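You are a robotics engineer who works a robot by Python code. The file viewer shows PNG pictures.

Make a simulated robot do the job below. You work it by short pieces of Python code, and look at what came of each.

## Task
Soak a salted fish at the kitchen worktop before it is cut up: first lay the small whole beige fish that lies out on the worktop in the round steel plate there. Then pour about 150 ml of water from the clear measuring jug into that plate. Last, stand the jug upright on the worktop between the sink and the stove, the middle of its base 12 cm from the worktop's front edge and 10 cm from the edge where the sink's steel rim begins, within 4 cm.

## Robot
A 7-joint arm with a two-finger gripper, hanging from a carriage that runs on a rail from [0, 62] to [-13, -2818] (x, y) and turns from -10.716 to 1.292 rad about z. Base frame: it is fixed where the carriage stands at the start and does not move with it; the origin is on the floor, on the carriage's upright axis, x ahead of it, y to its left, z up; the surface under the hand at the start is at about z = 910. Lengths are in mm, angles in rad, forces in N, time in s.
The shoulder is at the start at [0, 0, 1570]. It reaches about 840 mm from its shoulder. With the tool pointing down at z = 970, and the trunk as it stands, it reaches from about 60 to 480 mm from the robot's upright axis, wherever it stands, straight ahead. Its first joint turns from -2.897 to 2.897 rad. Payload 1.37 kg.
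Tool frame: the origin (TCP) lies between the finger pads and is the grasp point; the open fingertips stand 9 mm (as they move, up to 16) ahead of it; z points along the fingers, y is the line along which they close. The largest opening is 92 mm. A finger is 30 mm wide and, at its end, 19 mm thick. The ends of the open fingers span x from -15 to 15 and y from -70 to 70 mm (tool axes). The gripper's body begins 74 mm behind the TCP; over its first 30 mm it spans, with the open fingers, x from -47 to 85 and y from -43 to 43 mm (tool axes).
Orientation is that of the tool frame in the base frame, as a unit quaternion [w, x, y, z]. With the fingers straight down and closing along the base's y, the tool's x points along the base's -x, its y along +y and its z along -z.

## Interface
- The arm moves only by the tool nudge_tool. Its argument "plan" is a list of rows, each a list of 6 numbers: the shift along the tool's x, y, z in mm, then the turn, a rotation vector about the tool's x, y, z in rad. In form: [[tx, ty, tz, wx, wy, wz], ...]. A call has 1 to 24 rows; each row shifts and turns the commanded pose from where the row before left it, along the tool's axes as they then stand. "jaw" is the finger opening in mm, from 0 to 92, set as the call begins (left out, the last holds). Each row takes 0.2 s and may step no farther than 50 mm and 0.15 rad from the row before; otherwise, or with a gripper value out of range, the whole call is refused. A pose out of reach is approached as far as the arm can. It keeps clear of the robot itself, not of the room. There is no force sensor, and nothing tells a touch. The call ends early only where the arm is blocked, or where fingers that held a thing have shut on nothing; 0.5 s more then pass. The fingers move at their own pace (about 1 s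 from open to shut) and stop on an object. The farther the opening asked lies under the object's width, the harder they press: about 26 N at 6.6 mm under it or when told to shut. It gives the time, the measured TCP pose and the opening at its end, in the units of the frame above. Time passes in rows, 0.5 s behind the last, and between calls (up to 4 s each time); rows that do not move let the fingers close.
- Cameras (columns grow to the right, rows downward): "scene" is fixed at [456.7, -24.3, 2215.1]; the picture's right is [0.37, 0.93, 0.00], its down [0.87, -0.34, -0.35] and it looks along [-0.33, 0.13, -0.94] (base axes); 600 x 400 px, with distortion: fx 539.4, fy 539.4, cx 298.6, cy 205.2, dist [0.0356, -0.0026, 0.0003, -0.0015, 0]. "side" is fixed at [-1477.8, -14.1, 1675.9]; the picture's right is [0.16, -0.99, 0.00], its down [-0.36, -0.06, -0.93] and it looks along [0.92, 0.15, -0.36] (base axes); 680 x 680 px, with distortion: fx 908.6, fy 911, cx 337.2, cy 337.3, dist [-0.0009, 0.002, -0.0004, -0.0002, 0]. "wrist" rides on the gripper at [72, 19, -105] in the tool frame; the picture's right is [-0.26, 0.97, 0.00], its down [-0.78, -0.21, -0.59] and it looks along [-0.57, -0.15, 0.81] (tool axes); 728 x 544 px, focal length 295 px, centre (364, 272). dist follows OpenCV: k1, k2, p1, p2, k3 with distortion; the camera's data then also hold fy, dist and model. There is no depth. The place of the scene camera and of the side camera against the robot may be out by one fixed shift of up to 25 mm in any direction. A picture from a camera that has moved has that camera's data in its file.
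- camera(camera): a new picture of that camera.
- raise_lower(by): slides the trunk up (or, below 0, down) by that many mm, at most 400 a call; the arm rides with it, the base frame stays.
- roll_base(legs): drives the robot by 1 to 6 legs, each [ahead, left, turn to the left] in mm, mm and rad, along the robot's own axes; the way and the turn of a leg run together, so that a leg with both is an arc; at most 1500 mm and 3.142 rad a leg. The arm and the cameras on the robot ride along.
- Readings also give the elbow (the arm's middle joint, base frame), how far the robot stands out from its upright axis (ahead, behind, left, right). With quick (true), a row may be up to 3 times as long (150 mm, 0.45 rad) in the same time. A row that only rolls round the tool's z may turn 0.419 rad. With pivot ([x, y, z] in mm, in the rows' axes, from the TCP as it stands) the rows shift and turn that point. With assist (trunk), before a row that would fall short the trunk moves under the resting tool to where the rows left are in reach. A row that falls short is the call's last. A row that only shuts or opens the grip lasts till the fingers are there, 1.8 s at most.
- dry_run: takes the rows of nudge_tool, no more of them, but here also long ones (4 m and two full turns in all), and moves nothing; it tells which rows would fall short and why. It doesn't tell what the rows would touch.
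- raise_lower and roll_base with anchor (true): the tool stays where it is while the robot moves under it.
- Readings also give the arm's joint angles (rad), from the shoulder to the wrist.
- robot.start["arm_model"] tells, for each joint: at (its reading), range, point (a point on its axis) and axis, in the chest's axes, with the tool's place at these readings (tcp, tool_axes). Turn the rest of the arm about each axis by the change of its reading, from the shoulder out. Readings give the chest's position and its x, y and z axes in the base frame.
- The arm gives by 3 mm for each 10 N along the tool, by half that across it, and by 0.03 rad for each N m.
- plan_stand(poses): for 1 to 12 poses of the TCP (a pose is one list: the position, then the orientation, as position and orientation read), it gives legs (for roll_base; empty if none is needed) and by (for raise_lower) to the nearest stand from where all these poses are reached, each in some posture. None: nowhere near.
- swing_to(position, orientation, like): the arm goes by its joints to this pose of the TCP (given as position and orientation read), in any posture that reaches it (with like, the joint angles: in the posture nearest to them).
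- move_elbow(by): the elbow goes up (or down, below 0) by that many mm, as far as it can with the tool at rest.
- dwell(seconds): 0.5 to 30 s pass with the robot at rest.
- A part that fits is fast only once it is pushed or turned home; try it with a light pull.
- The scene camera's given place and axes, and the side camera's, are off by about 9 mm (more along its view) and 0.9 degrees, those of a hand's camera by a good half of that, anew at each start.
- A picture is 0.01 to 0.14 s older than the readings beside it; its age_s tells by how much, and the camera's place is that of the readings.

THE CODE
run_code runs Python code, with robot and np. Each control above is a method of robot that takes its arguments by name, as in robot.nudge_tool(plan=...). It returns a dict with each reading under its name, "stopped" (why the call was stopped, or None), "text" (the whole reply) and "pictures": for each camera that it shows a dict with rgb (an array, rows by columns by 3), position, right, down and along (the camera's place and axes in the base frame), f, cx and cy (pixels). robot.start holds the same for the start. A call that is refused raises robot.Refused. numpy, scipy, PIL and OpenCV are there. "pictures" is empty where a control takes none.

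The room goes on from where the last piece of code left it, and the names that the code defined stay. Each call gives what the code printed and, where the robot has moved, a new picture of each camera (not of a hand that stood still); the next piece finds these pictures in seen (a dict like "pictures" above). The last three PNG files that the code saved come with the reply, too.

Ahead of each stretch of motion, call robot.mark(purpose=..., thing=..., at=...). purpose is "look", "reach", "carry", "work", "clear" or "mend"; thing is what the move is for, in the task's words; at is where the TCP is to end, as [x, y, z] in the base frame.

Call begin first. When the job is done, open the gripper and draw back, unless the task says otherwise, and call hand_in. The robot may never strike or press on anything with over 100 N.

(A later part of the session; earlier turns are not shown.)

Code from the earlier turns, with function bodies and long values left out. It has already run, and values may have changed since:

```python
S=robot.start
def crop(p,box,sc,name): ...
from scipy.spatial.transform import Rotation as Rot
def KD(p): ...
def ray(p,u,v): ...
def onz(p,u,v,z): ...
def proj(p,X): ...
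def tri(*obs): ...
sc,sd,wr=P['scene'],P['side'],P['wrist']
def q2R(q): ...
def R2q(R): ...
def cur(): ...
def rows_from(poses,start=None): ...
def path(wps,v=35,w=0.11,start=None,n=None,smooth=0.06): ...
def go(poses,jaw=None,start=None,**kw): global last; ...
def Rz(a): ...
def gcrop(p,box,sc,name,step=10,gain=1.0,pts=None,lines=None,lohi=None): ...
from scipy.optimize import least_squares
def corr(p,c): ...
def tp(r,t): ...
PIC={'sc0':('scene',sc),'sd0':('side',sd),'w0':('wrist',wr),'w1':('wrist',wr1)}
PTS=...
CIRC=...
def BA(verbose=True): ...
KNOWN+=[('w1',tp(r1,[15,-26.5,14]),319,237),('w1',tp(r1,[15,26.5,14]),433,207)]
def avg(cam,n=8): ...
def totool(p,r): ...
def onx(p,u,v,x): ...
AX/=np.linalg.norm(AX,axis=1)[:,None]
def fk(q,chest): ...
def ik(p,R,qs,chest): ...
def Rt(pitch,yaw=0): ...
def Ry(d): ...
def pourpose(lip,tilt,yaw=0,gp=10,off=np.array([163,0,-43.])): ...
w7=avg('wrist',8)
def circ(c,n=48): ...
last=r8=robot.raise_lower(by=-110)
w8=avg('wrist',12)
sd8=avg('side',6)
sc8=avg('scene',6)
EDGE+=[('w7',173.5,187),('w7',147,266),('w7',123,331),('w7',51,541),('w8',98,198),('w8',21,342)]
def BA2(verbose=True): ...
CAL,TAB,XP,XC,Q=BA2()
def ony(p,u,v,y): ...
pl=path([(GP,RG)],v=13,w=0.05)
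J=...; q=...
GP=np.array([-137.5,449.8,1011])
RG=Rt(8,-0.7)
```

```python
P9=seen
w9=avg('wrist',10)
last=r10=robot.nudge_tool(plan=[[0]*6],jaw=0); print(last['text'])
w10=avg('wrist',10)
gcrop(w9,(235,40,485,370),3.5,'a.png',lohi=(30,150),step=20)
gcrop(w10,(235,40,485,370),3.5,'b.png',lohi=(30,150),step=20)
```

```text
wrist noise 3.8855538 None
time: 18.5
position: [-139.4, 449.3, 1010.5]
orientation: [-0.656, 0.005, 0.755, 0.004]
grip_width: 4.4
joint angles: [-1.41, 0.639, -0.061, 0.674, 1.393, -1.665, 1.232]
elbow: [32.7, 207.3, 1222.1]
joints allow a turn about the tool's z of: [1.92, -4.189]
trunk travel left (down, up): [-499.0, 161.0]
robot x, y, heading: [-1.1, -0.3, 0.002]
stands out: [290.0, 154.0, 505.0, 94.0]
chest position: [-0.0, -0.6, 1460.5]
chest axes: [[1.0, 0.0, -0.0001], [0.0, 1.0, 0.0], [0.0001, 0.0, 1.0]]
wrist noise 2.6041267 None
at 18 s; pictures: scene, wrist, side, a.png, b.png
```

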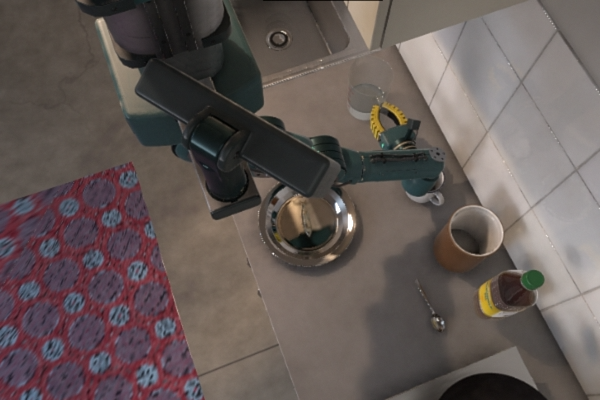

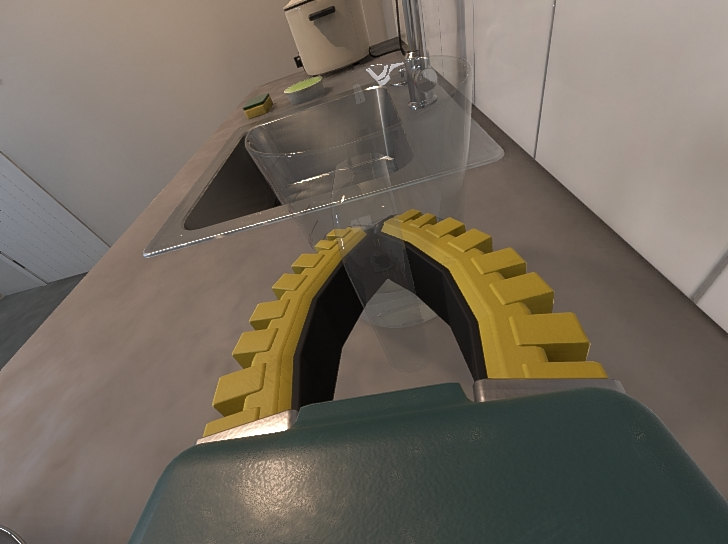

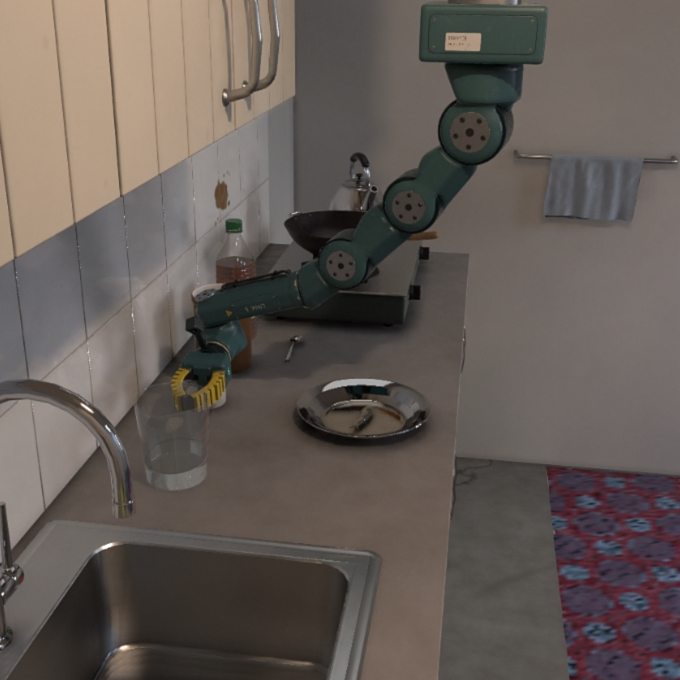

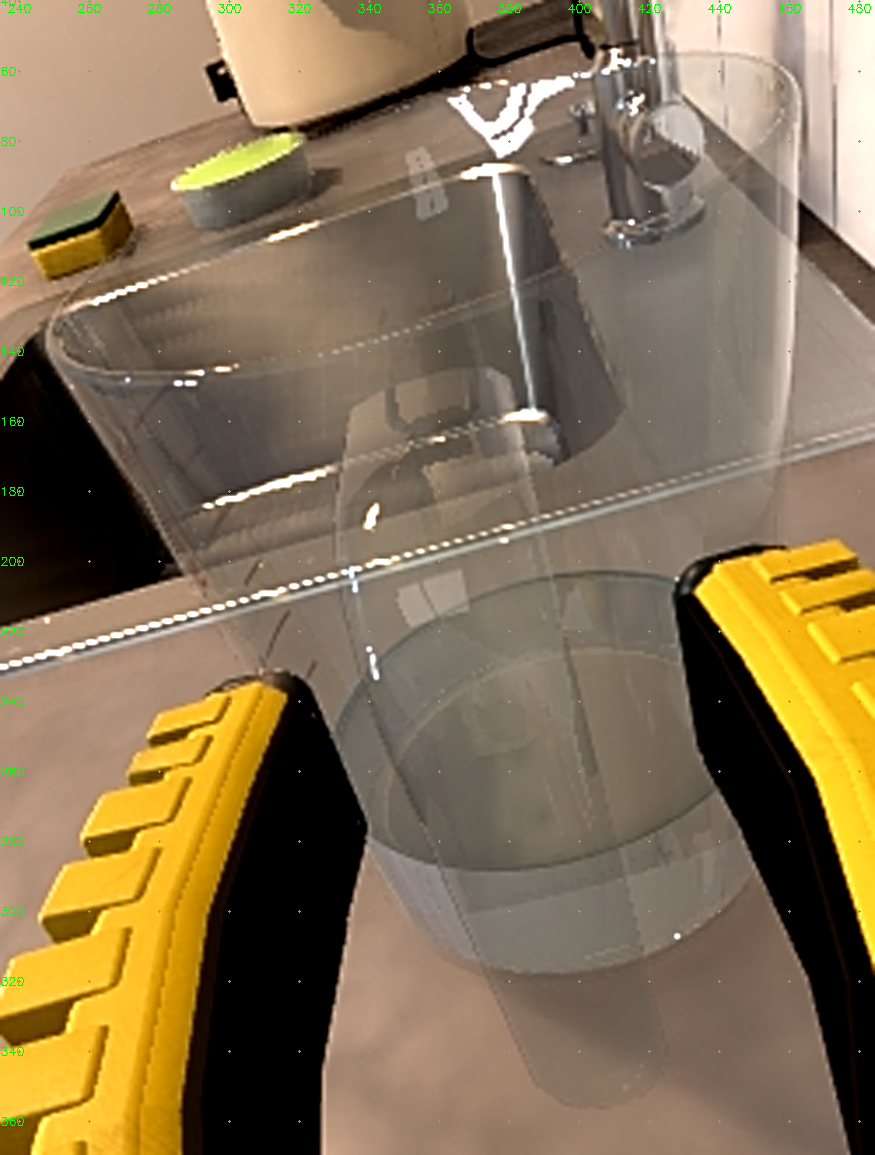

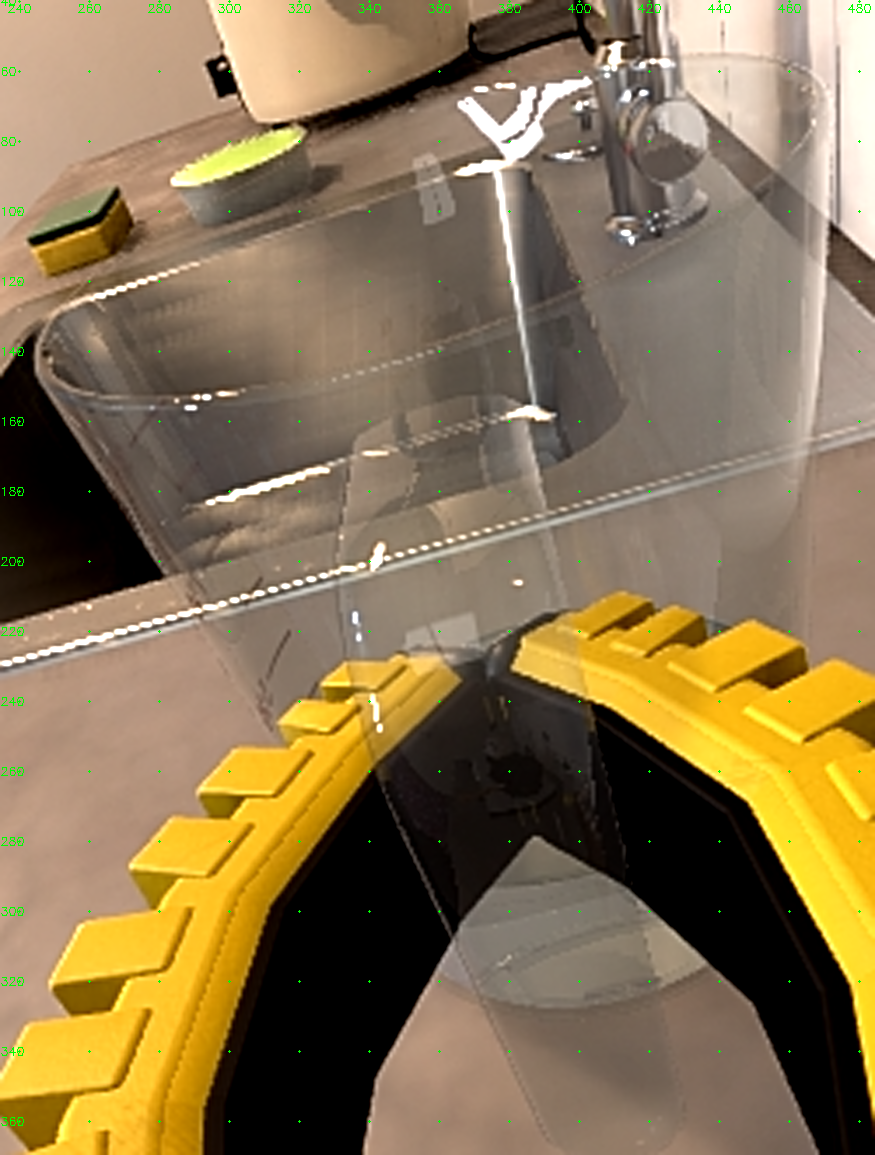

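```python
P10=seen
sd10=avg('side',8); sc10=avg('scene',8)
gcrop(w10,(320,200,460,320),9,'a.png',lohi=(0,90))
gcrop(sd10,(160,355,235,440),12,'b.png',lohi=(10,150))
gcrop(sc10,(345,80,420,150),12,'c.png',lohi=(10,170))
wt=totool(corr(w10,CAL['wrist']),r10)
for u,v in[(374,233),(403,243),(443,274),(470,322),(372,236),(343,263),(318,300)]: print((u,v),onx(wt,u,v,15))
print('low tip',onx(wt,387.5,278.5,-15),onx(wt,413,293,-15),onx(wt,366,303,-15))
c9=corr(w9,CAL['wrist']);c10=corr(w10,CAL['wrist'])
print('rim near',onz(c9,360,130,1056),onz(c10,361,139,1056))
print('base near',onz(c9,400,317.5,914.7),onz(c10,402,327,914.7))
print('bar end',onz(c9,406,356,944.5),onz(c10,411,370,944.5))
```

```text
side noise 0.7170724 None
scene noise 0.74679565 None
(374, 233) [15.     1.104  1.054]
(403, 243) [ 15.     11.719 -11.669]
(443, 274) [ 15.     21.473 -34.137]
(470, 322) [ 15.     23.668 -54.374]
(372, 236) [15.     0.222 -0.991]
(343, 263) [ 15.    -11.089 -15.651]
(318, 300) [ 15.    -18.413 -33.757]
low tip [-15.      0.297   8.58 ] [-15.     10.909  -5.594] [-15.    -10.578  -5.772]
rim near [-169.501  454.344 1056.   ] [-160.129  454.522 1056.   ]
base near [-180.546  445.093  914.7  ] [-172.166  445.925  914.7  ]
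bar end [-131.219  447.391  944.5  ] [-122.887  449.33   944.5  ]
at 18 s; pictures: a.png, b.png, c.png
```

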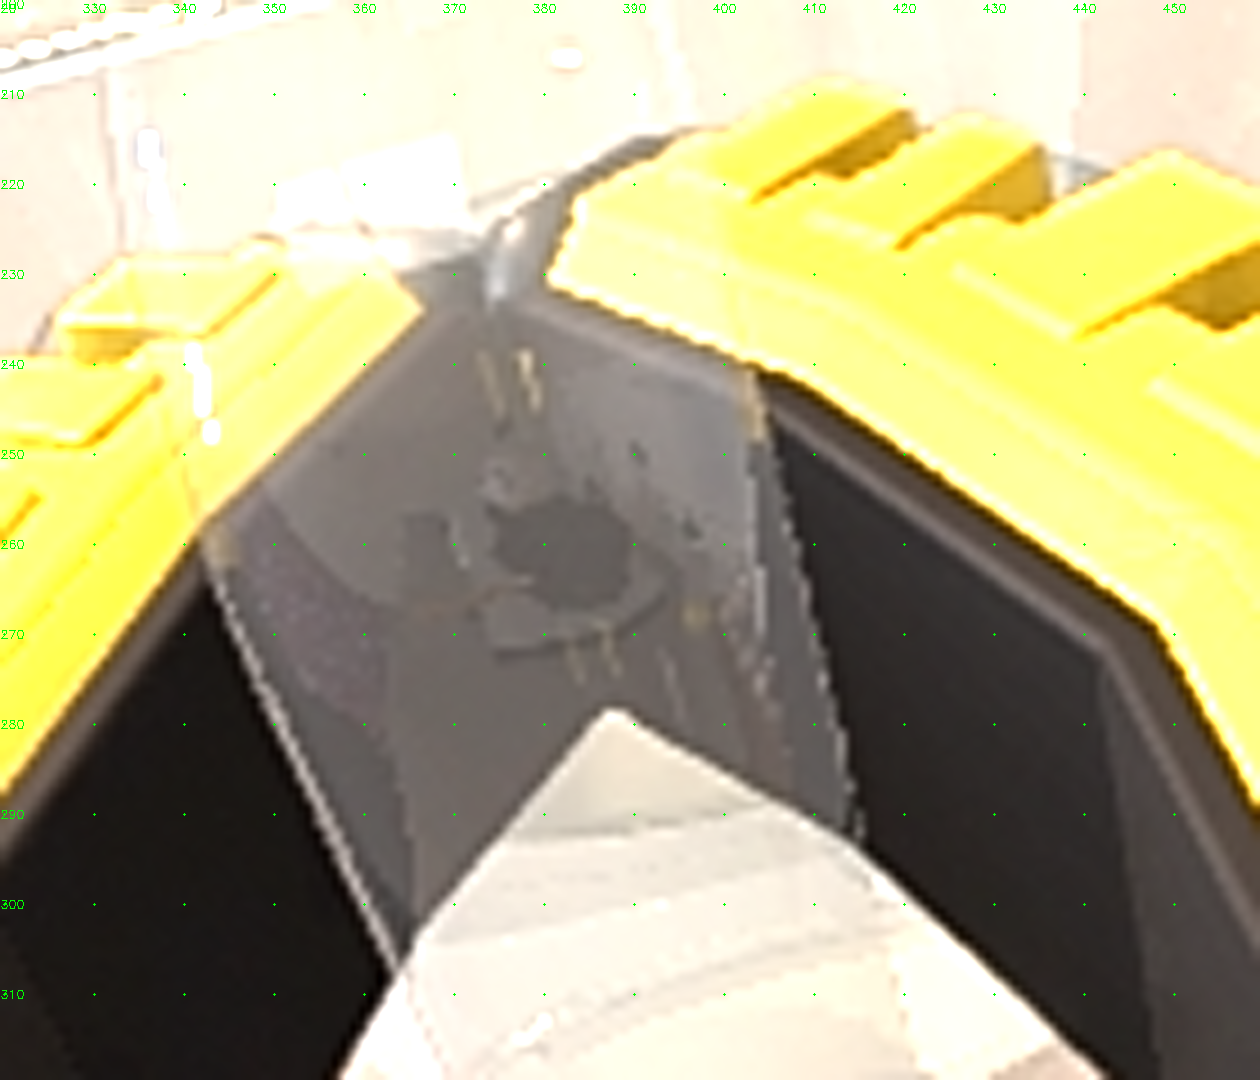

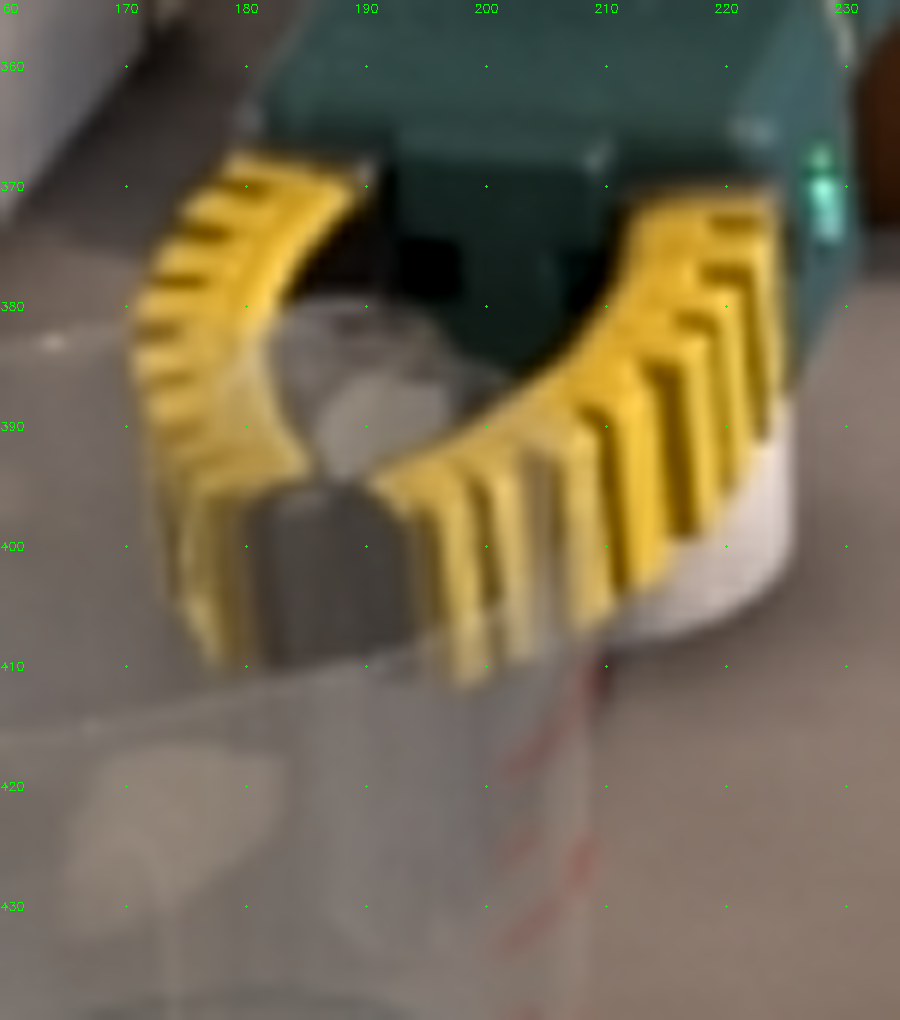

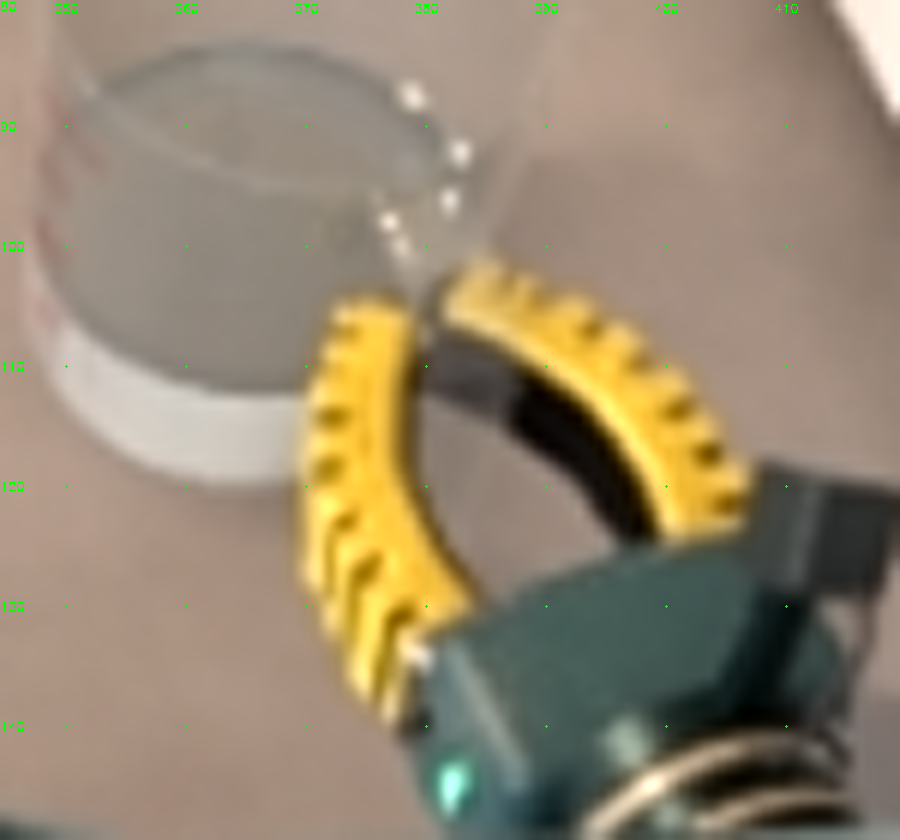

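```python
robot.mark(purpose='carry',thing='clear measuring jug',at=[180,174,1130])
p,R=cur()
r11=go(path([(p+[0,0,25],R)],v=8))
```

```text
time: 19.9
position: [-137.6, 450.0, 1035.3]
orientation: [-0.656, 0.005, 0.755, 0.003]
grip_width: 2.2
joint angles: [-1.408, 0.475, 0.073, 0.862, 1.408, -1.695, 1.391]
elbow: [29.1, 179.8, 1207.6]
joints allow a turn about the tool's z of: [1.92, -4.363]
trunk travel left (down, up): [-499.0, 161.0]
robot x, y, heading: [-1.1, -0.3, 0.002]
stands out: [290.0, 154.0, 493.0, 94.0]
chest position: [0.1, -0.7, 1460.5]
chest axes: [[1.0, 0.0, 0.0], [0.0, 1.0, -0.0001], [0.0, 0.0001, 1.0]]
at 20 s; pictures: scene, wrist, side
```

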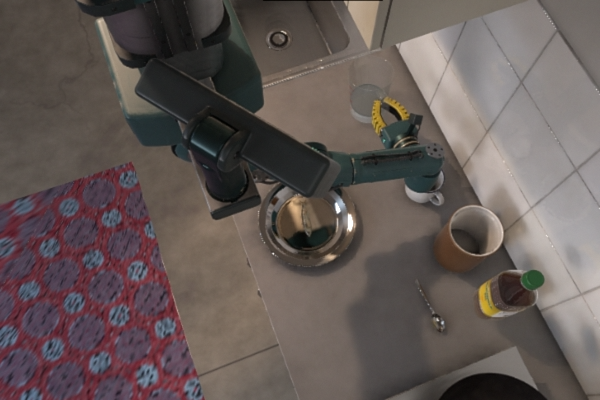

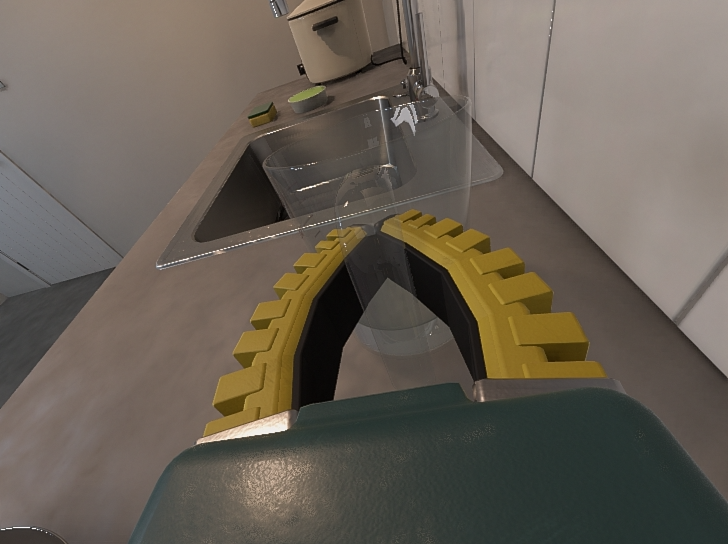

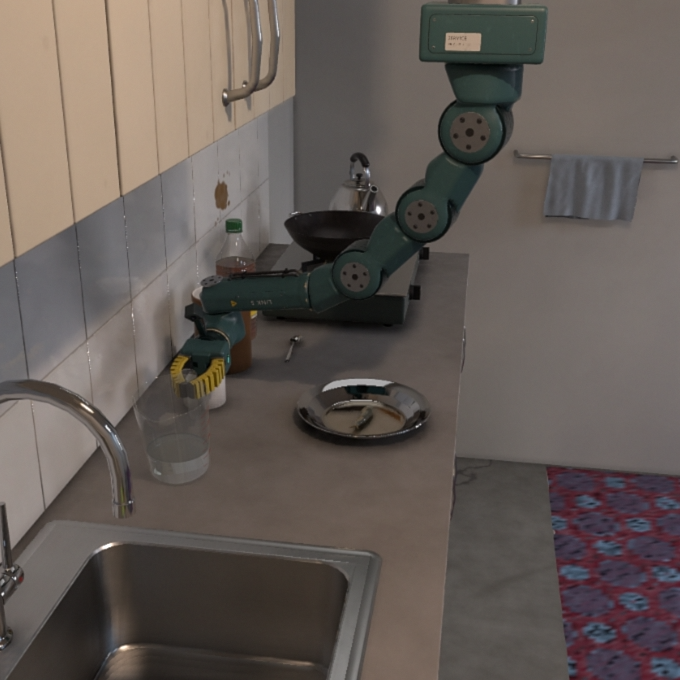

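```python
P11=seen
w11=avg('wrist',10); sd11=avg('side',8); sc11=avg('scene',8)
gcrop(w11,(245,80,485,390),4,'a.png',lohi=(30,150),step=20)
gcrop(sd11,(120,350,235,500),8,'b.png',lohi=(45,140))
gcrop(sc11,(335,40,420,140),11,'c.png',lohi=(70,160))
```

```text
wrist noise 5.3081727 None
side noise 0.71674955 None
scene noise 0.74670434 None
at 20 s; pictures: a.png, b.png, c.png
```

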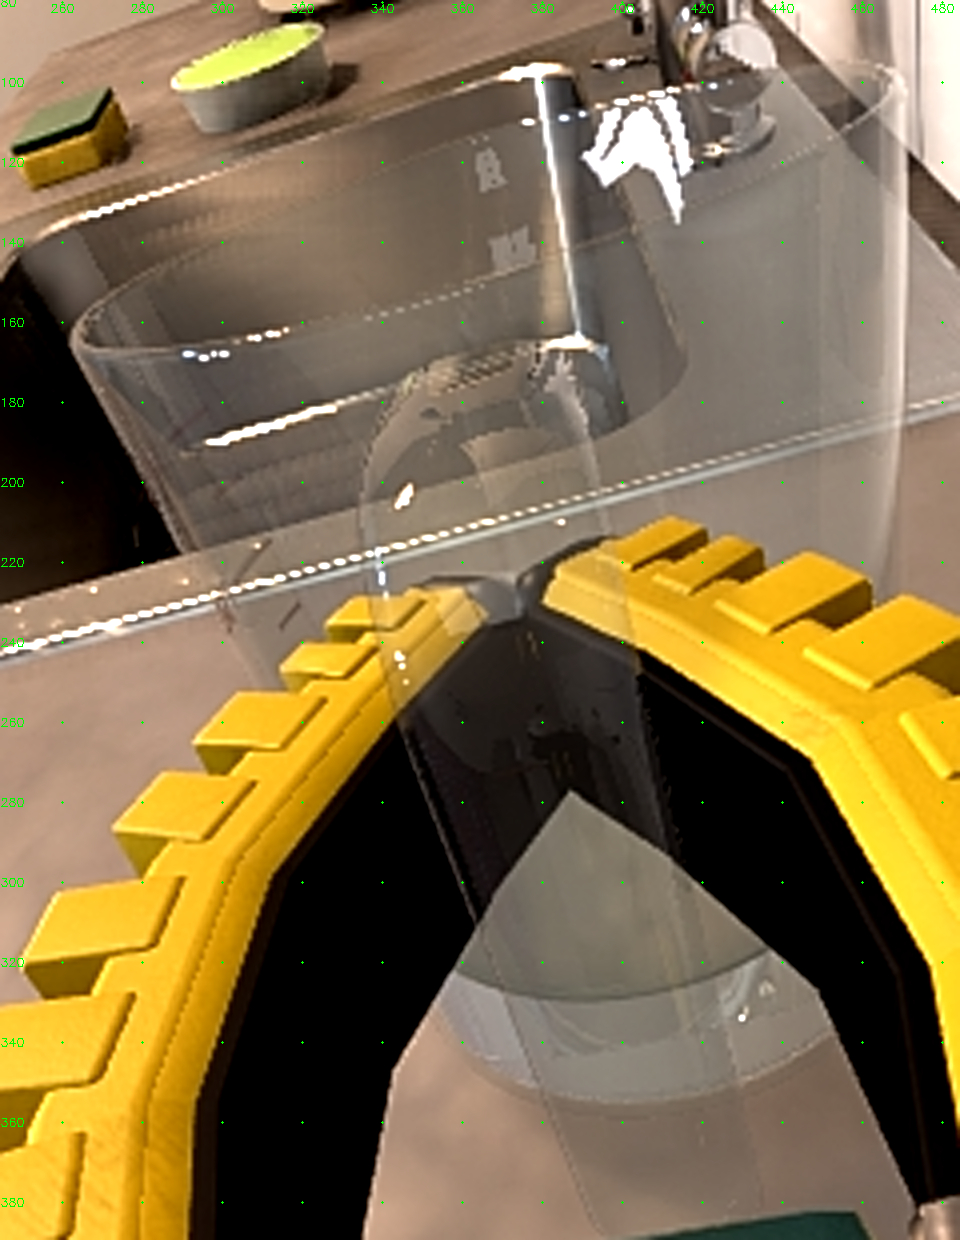

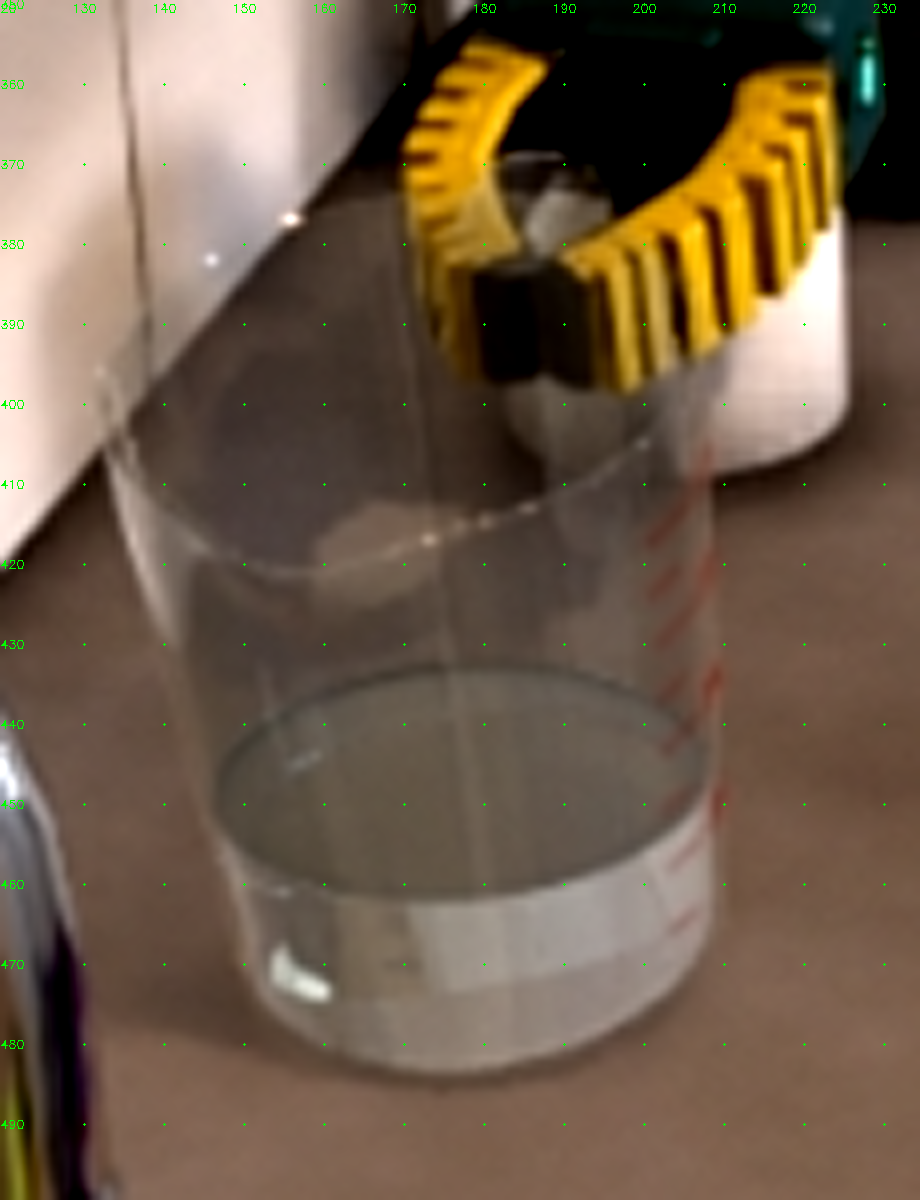

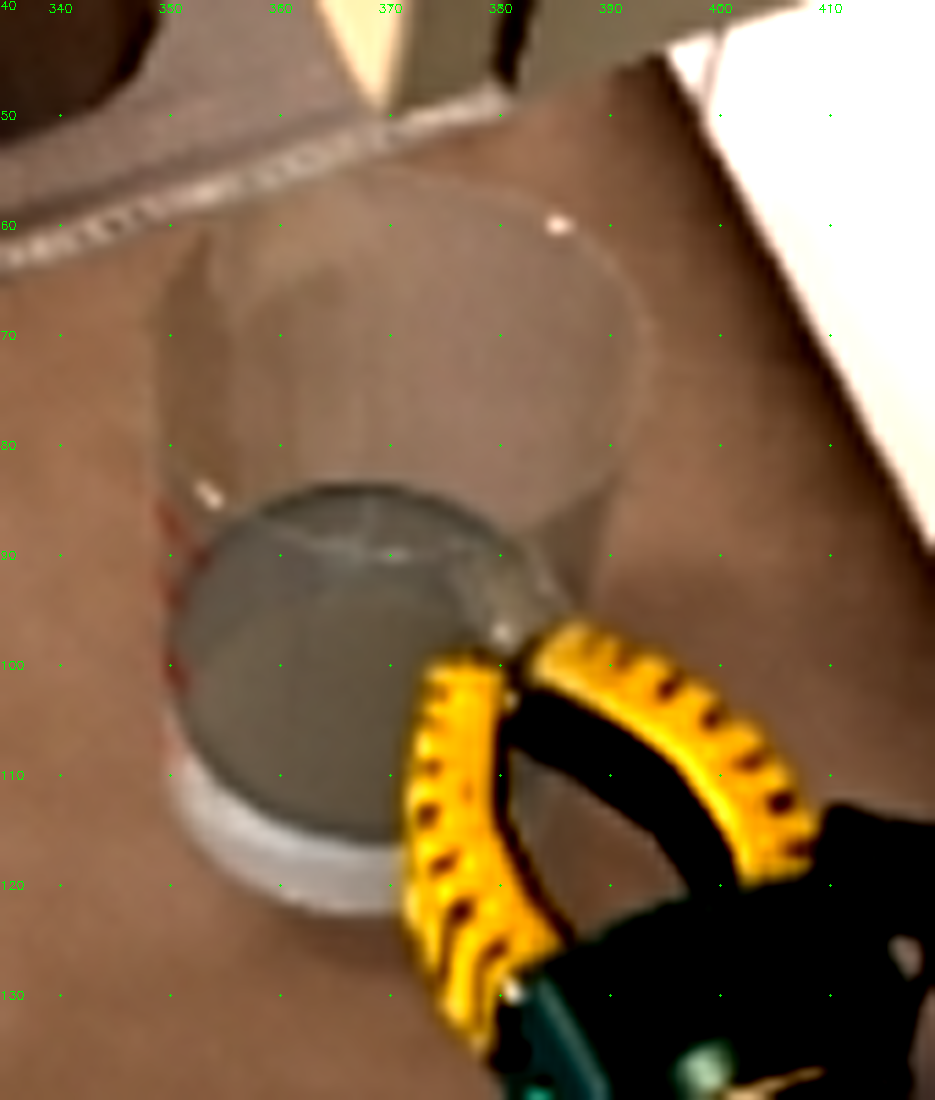

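```python
RIM=(146.3,59.26); BOT=(5.0,47.6)
def ringd(q,t,R,ring,u,v):
    a=np.linspace(0,2*np.pi,241); X=R.apply(np.c_[ring[1]*np.cos(a),ring[1]*np.sin(a),np.full(241,ring[0])])+t
    U=proj(q,X); out=[]
    for uu,vv in zip(u,v):
        A=U[:-1];B=U[1:];d=B-A; s=np.clip(((np.array([uu,vv])-A)*d).sum(1)/(d*d).sum(1),0,1); e=np.array([uu,vv])-(A+s[:,None]*d)
        i=np.argmin((e*e).sum(1)); out.append((d[i,0]*e[i,1]-d[i,1]*e[i,0])/np.linalg.norm(d[i]))
    return np.array(out)
def fitjug(obs,t0,tilt0,yaw=0):
    def mk(x): return x[:3],Rz(np.radians(yaw))*Ry(-x[3])*Rot.from_euler('x',np.radians(x[4]))
    def f(x):
        t,R=mk(x); return np.concatenate([ringd(q,t,R,ring,*np.array(pts,float).T)/sg for q,ring,pts,sg in obs])
    s=least_squares(f,np.r_[t0,tilt0,0],loss='soft_l1'); print('jug',s.x,'rms',np.sqrt(np.mean(s.fun**2)),'sd',np.sqrt(np.diag(np.linalg.inv(s.jac.T@s.jac)))); return mk(s.x)
c11=corr(w11,CAL['wrist']); cd=Q['sd0']; cs=Q['sc0']
obs=[(c11,RIM,[(262.3,164),(296,169),(340,158),(380,146),(440,121),(471.5,101),(455,94.3),(280,146.5)],1),(c11,BOT,[(404,355.3),(370,349),(440,346)],1),
(cd,RIM,[(131.5,399),(155.7,376.6),(186,413),(200,405),(138,388.5),(166,373.7)],.6),(cd,BOT,[(175,483.7),(160,481),(190,480.7),(200,475)],.6),
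(cs,RIM,[(394,72),(348.4,72),(370,90.3),(385.5,59.5),(353.5,85),(388,84.5)],.6),(cs,BOT,[(367,122.8),(356,119.5)],.6)]
t,R=fitjug(obs,[-205,451,920],8)
print('front edge',t+R.apply([-48,0,0]),'bar',t+R.apply([92.3,0,101]))
obs=[(c10,RIM,[(244.2,142),(290,157),(330,148),(361,139),(400,123),(450,97),(472,70),(445,55.5)],1),(c10,BOT,[(400,327.5),(365,321),(430,319.5)],1)]
t10,R10=fitjug(obs,[-221,451,910],0)
```

```text
jug [-198.289  451.983  918.163   10.145   -0.097] rms 1.067874131783921 sd [0.62  0.875 0.288 0.257 0.386]
front edge [-245.539  451.983  909.708] bar [-125.223  452.154 1033.841]
jug [-218.543  451.912  910.145   -0.139    0.223] rms 0.615970212818246 sd [0.68  0.857 0.371 0.242 0.358]
at 20 s; pictures: none, as the robot has not moved
```

```python
robot.mark(purpose='mend',thing='clear measuring jug',at=[-117,450,1010])
p,R=cur()
r12=go(path([(p+[11,0,-11.5],R),(p+[20,0,-25],R)],v=9))
last=r13=robot.nudge_tool(plan=[[0]*6],jaw=42); print(last['text'])
```

```text
time: 21.4
position: [-118.7, 451.3, 1012.7]
orientation: [-0.655, 0.004, 0.755, 0.004]
grip_width: 0.2
joint angles: [-1.37, 0.714, -0.105, 0.599, 1.374, -1.695, 1.182]
elbow: [42.6, 217.5, 1237.6]
joints allow a turn about the tool's z of: [1.92, -4.189]
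trunk travel left (down, up): [-499.0, 161.0]
robot x, y, heading: [-1.1, -0.3, 0.002]
stands out: [290.0, 135.0, 511.0, 94.0]
chest position: [-0.0, -0.5, 1460.6]
chest axes: [[1.0, 0.0, -0.0001], [0.0, 1.0, 0.0002], [0.0001, -0.0002, 1.0]]
time: 22.2
position: [-117.6, 448.4, 1010.5]
orientation: [-0.657, 0.005, 0.754, 0.004]
grip_width: 42.8
joint angles: [-1.37, 0.735, -0.122, 0.581, 1.37, -1.691, 1.166]
elbow: [42.9, 218.3, 1239.7]
joints allow a turn about the tool's z of: [1.92, -4.189]
trunk travel left (down, up): [-499.0, 161.0]
robot x, y, heading: [-1.1, -0.3, 0.002]
stands out: [290.0, 137.0, 512.0, 94.0]
chest position: [0.1, -0.6, 1460.5]
chest axes: [[1.0, 0.0, 0.0], [0.0, 1.0, 0.0], [0.0, 0.0, 1.0]]
at 22 s; pictures: scene, wrist, side
```

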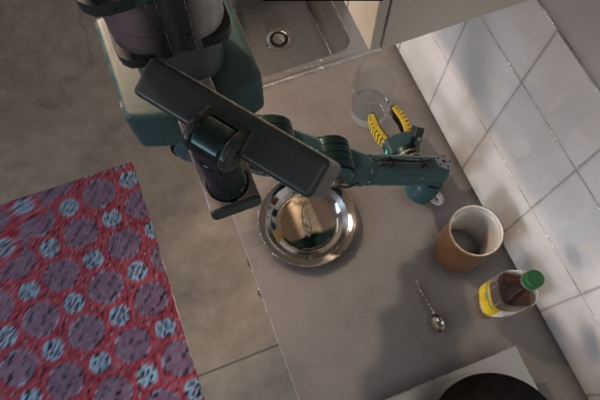

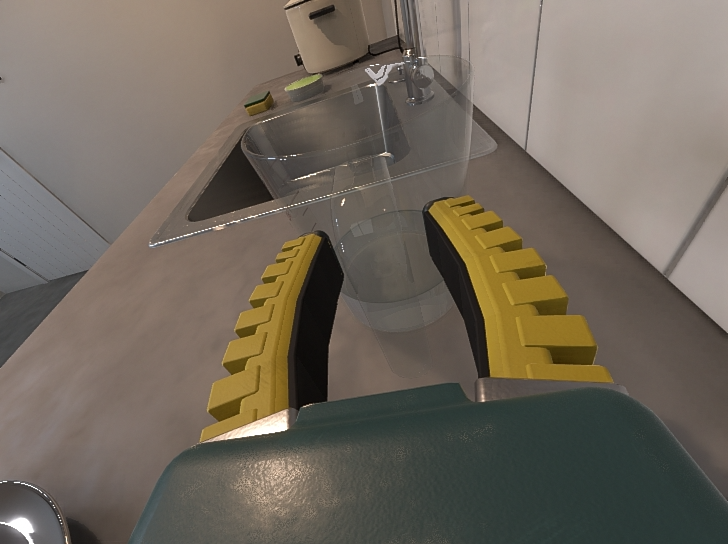

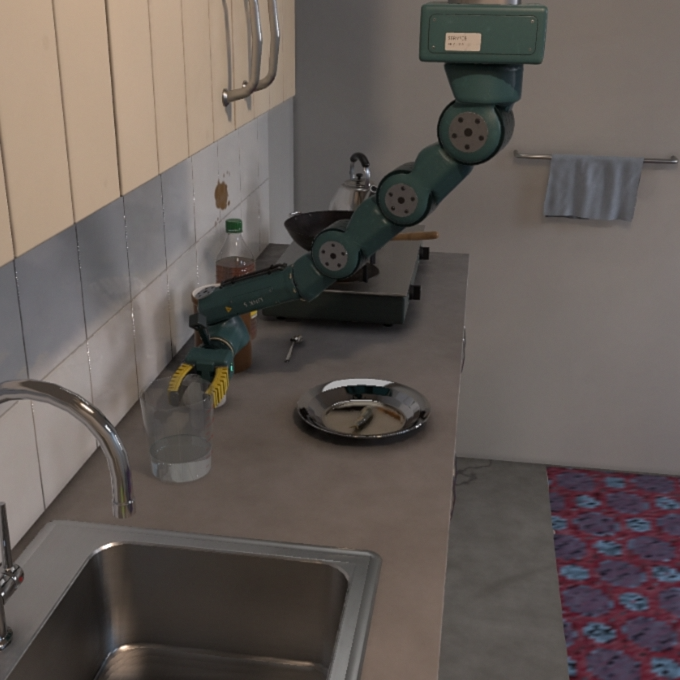

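```python
P13=seen
w13=avg('wrist',10); c13=corr(w13,CAL['wrist'])
def ringpts(t,R,ring,n=36):
    a=np.linspace(0,2*np.pi,n+1); return R.apply(np.c_[ring[1]*np.cos(a),ring[1]*np.sin(a),np.full(n+1,ring[0])])+t
def overlay(q,t,R): return np.concatenate([proj(q,ringpts(t,R,RIM)),proj(q,ringpts(t,R,BOT)),proj(q,R.apply([[92.3,y,z] for y in(-11.5,11.5) for z in range(38,120,10)])+t)])
gcrop(w13,(235,40,485,390),3.5,'a.png',lohi=(30,150),step=20,pts=overlay(c13,np.array([-195,450.7,910]),Rz(np.radians(-1.5))))
BAR=np.array([-102.7,448.3,1005])
p0,R0=cur(); b0=R0.inv().apply(BAR-p0); print(b0)
n=15; vel=np.minimum(1,np.minimum(np.arange(n)+0.7,n-np.arange(n)-0.3)/2.5); U=np.cumsum(vel)/vel.sum()
orb=[]
for u in U:
    R=Rt(8-2*u**2,-0.7-u*74.3); s=1-(1-u)**2.2
    b=b0+(np.array([0,0,40])-b0)*np.array([u**2,s,s]); orb.append((BAR-R.apply(b),R))
print(robot.dry_run(plan=rows_from(orb))['text'])
q=np.array(last['joint angles']); ch=np.array(last['chest position'])
for p,R in orb:
    q,e=ik(p,R,q,ch); _,_,J=fk(q,ch); print(p,q,round(e,1),J[5],round(np.linalg.norm(J[5][:2]-[250,500.6])-60-37))
RF=Rt(6,-75); GF=BAR-RF.apply([0,0,11]); q,e=ik(GF,RF,q,ch); print('grasp',GF,q,e)
JT=np.array([-195,450.7,910]); LIPJ=np.array([-67,0,144.])
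def jugpose(lip,tilt,yaw):
    Rj=Rz(np.radians(yaw))*Ry(-tilt); return np.array(lip)+Rj.apply(GF-JT-LIPJ),Rj*RF
for dy in(-275,):
  q2=q.copy()
  for lip,t,yw in[([-262,175,1124],0,0),([-100,175,1100],20,0),([40,174,1045],45,0),([65,174,1005],60,0),([65,174,980],77,0),([-100,150,1080],30,5),([-338,97,1054],0,20)]:
    p,R=jugpose(lip,t,yw); q2,e=ik(p,R,q2,ch+[0,dy,0]); print(t,p,q2,round(e,1))
```

```text
wrist noise 3.769139 None
[ -7.487   0.094 -14.007]
every row is in reach
[-115.089  448.711 1010.815] [-1.361  0.628 -0.057  0.683  1.384 -1.687  1.231] 0.0 [ 105.567  439.833 1041.825] 60
[-109.221  448.931 1011.599] [-1.34   0.486  0.018  0.83   1.406 -1.656  1.318] 0.0 [ 110.319  425.02  1042.576] 62
[-101.384  447.954 1012.576] [-1.315  0.338  0.083  0.983  1.426 -1.594  1.398] 0.0 [ 114.671  402.157 1043.422] 70
[ -94.651  445.672 1013.336] [-1.295  0.214  0.129  1.108  1.438 -1.521  1.456] 0.0 [ 115.757  378.442 1043.959] 85
[ -89.151  442.371 1013.877] [-1.282  0.103  0.163  1.218  1.444 -1.439  1.5  ] 0.0 [ 113.501  354.377 1044.182] 103
[ -84.961  438.34  1014.194] [-1.277  0.     0.189  1.316  1.448 -1.348  1.533] 0.0 [ 107.901  330.454 1044.089] 125
[ -82.109  433.866 1014.29 ] [-1.282 -0.095  0.208  1.404  1.45  -1.245  1.558] 0.0 [  99.028  307.159 1043.68 ] 148
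[ -80.57   429.225 1014.164] [-1.299 -0.184  0.221  1.482  1.452 -1.129  1.575] 0.0 [  87.019  284.954 1042.957] 173
[ -80.275  424.672 1013.821] [-1.331 -0.265  0.23   1.55   1.456 -0.998  1.586] 0.0 [  72.076  264.27  1041.925] 199
[ -81.115  420.435 1013.268] [-1.379 -0.337  0.235  1.606  1.465 -0.849  1.591] 0.0 [  54.457  245.497 1040.588] 224
[ -82.945  416.706 1012.51 ] [-1.445 -0.398  0.238  1.65   1.482 -0.682  1.589] 0.0 [  34.473  228.975 1038.955] 250
[ -85.593  413.64  1011.559] [-1.531 -0.446  0.24   1.68   1.509 -0.496  1.578] 0.0 [  12.475  214.987 1037.035] 274
[ -88.866  411.338 1010.425] [-1.629 -0.476  0.237  1.697  1.561 -0.298  1.547] 0.0 [ -11.153  203.747 1034.841] 298
[ -91.343  410.229 1009.559] [-1.693 -0.473  0.209  1.717  1.631 -0.167  1.492] 0.0 [ -27.948  197.742 1033.211] 314
[ -92.404  409.875 1009.181] [-1.716 -0.458  0.175  1.736  1.678 -0.117  1.451] 0.0 [ -34.999  195.657 1032.506] 320
grasp [ -99.869  437.733 1006.15 ] [-1.738 -0.39   0.222  1.626  1.648 -0.094  1.483] 0.01719623707531558
0 [ -99.869  162.033 1076.15 ] [-1.771 -0.924  1.169  1.225  1.525 -0.061  1.611] 0.1
20 [  68.719  162.033 1110.488] [-1.184 -0.95   1.272  1.284  1.2   -0.635  1.551] 0.0
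45 [ 188.479  161.033 1125.809] [-0.9   -0.717  1.231  1.215  1.084 -0.88   1.23 ] 0.0
60 [ 187.505  161.033 1121.485] [-0.962 -0.753  1.211  1.268  0.98  -0.774  1.063] 0.0
77 [ 148.095  161.033 1127.212] [-1.192 -0.921  1.256  1.344  0.704 -0.508  1.045] 0.0
30 [  64.84   151.405 1119.626] [-1.163 -0.979  1.276  1.354  1.139 -0.732  1.436] 0.0
0 [-181.211  140.267 1006.15 ] [-1.737 -0.612  0.831  1.118  1.816 -0.457  1.249] 0.1
at 22 s; pictures: scene, wrist, side, a.png
```

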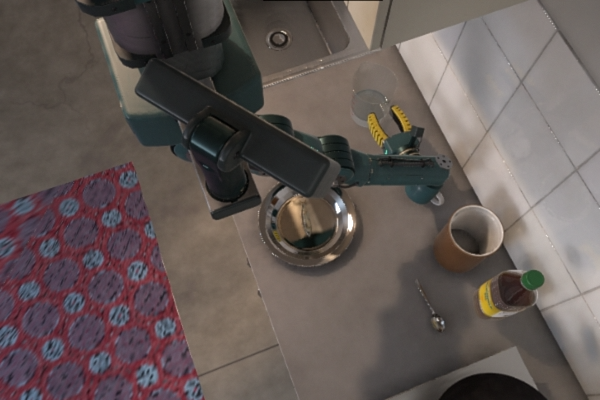

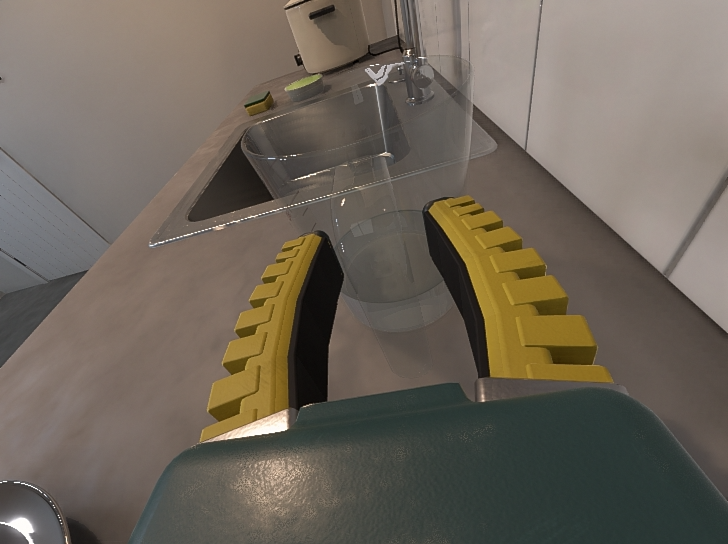

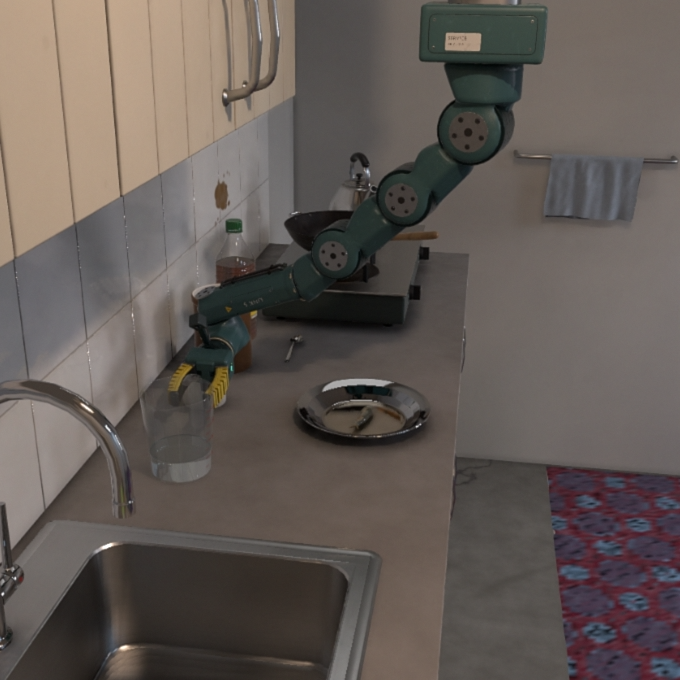

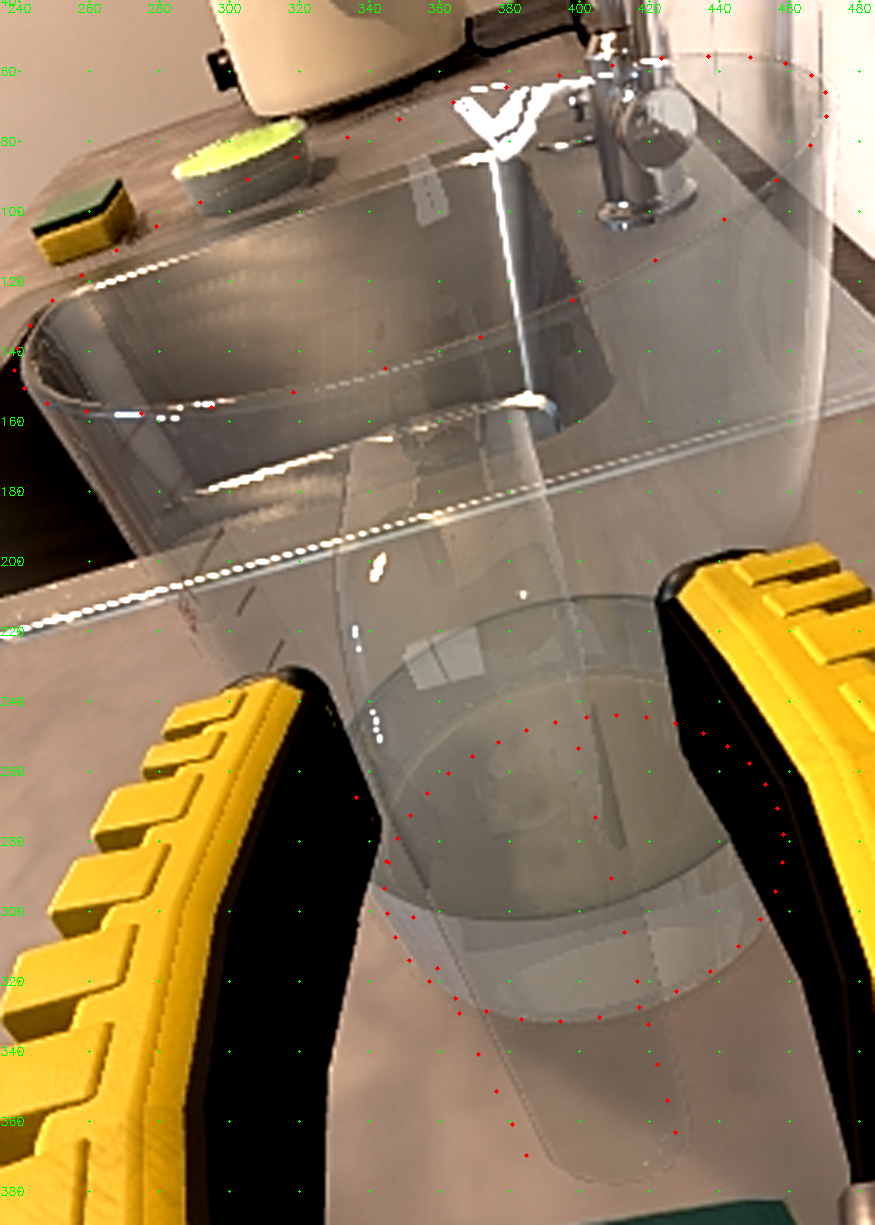

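```python
BAR=np.array([-102.7,450.6,1005]); b0=R0.inv().apply(BAR-p0)
orb=[]
for u in U:
    R=Rt(8-3*u**2,-0.7-u*74.3); s=1-(1-u)**2.2
    b=b0+(np.array([0,0,40])-b0)*np.array([u**2,s,s]); orb.append((BAR-R.apply(b),R))
RF=Rt(5,-75); GF=BAR-RF.apply([0,0,11])
robot.mark(purpose='mend',thing='clear measuring jug',at=GF.tolist())
r14=go(orb)
```

```text
time: 25.7
position: [-90.8, 413.3, 1009.1]
orientation: [-0.534, 0.45, 0.585, 0.413]
grip_width: 42.8
joint angles: [-1.669, -0.461, 0.197, 1.698, 1.836, -0.164, 1.285]
elbow: [7.2, -73.1, 1161.8]
joints allow a turn about the tool's z of: [2.443, -4.363]
trunk travel left (down, up): [-499.0, 161.0]
robot x, y, heading: [-1.1, -0.3, 0.002]
stands out: [290.0, 133.0, 439.0, 139.0]
chest position: [0.1, -0.6, 1460.5]
chest axes: [[1.0, 0.0, 0.0], [0.0, 1.0, 0.0], [0.0, 0.0, 1.0]]
at 26 s; pictures: scene, wrist, side
```

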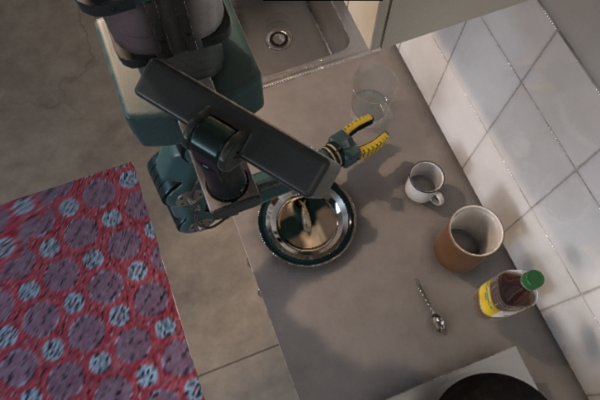

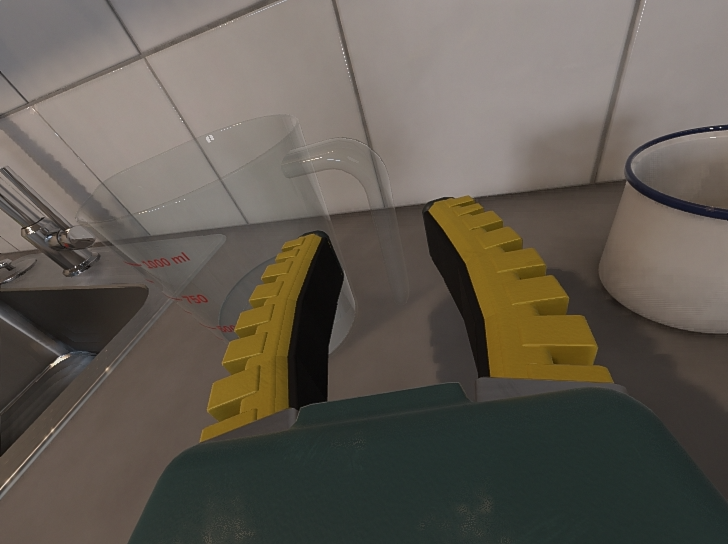

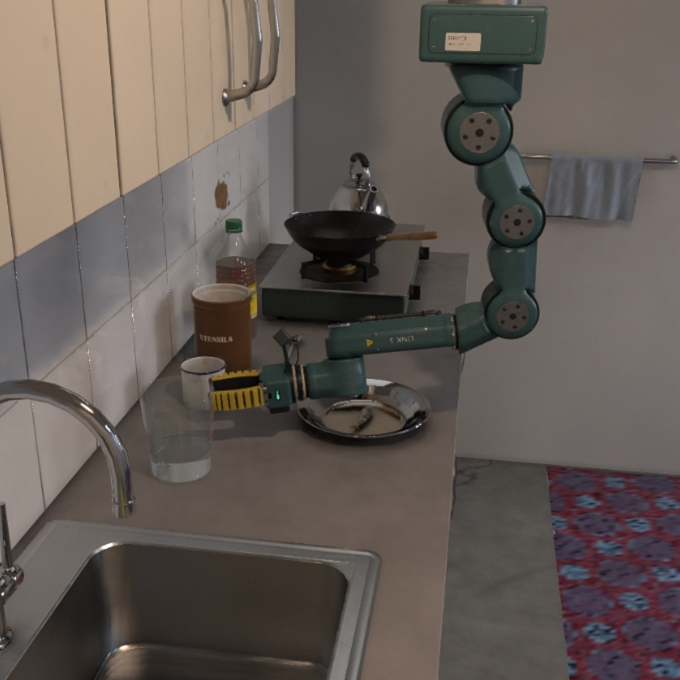

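```python
P14=seen
w14=avg('wrist',12); c14=corr(w14,CAL['wrist']); sd14=avg('side',8); sc14=avg('scene',8)
JT=np.array([-195,451.5,910.])
gcrop(w14,(265,105,445,320),6,'a.png',lohi=(40,150))
gcrop(w14,(60,100,360,370),4,'b.png',lohi=(40,150),step=20,pts=overlay(c14,JT,Rz(0))[:74])
gcrop(sd14,(130,355,235,495),9,'c.png',lohi=(50,150),pts=overlay(cd,JT,Rz(-0.01))[74:])
```

```text
wrist noise 5.131664 None
side noise 0.7169751 None
scene noise 0.7466939 None
at 26 s; pictures: a.png, b.png, c.png
```

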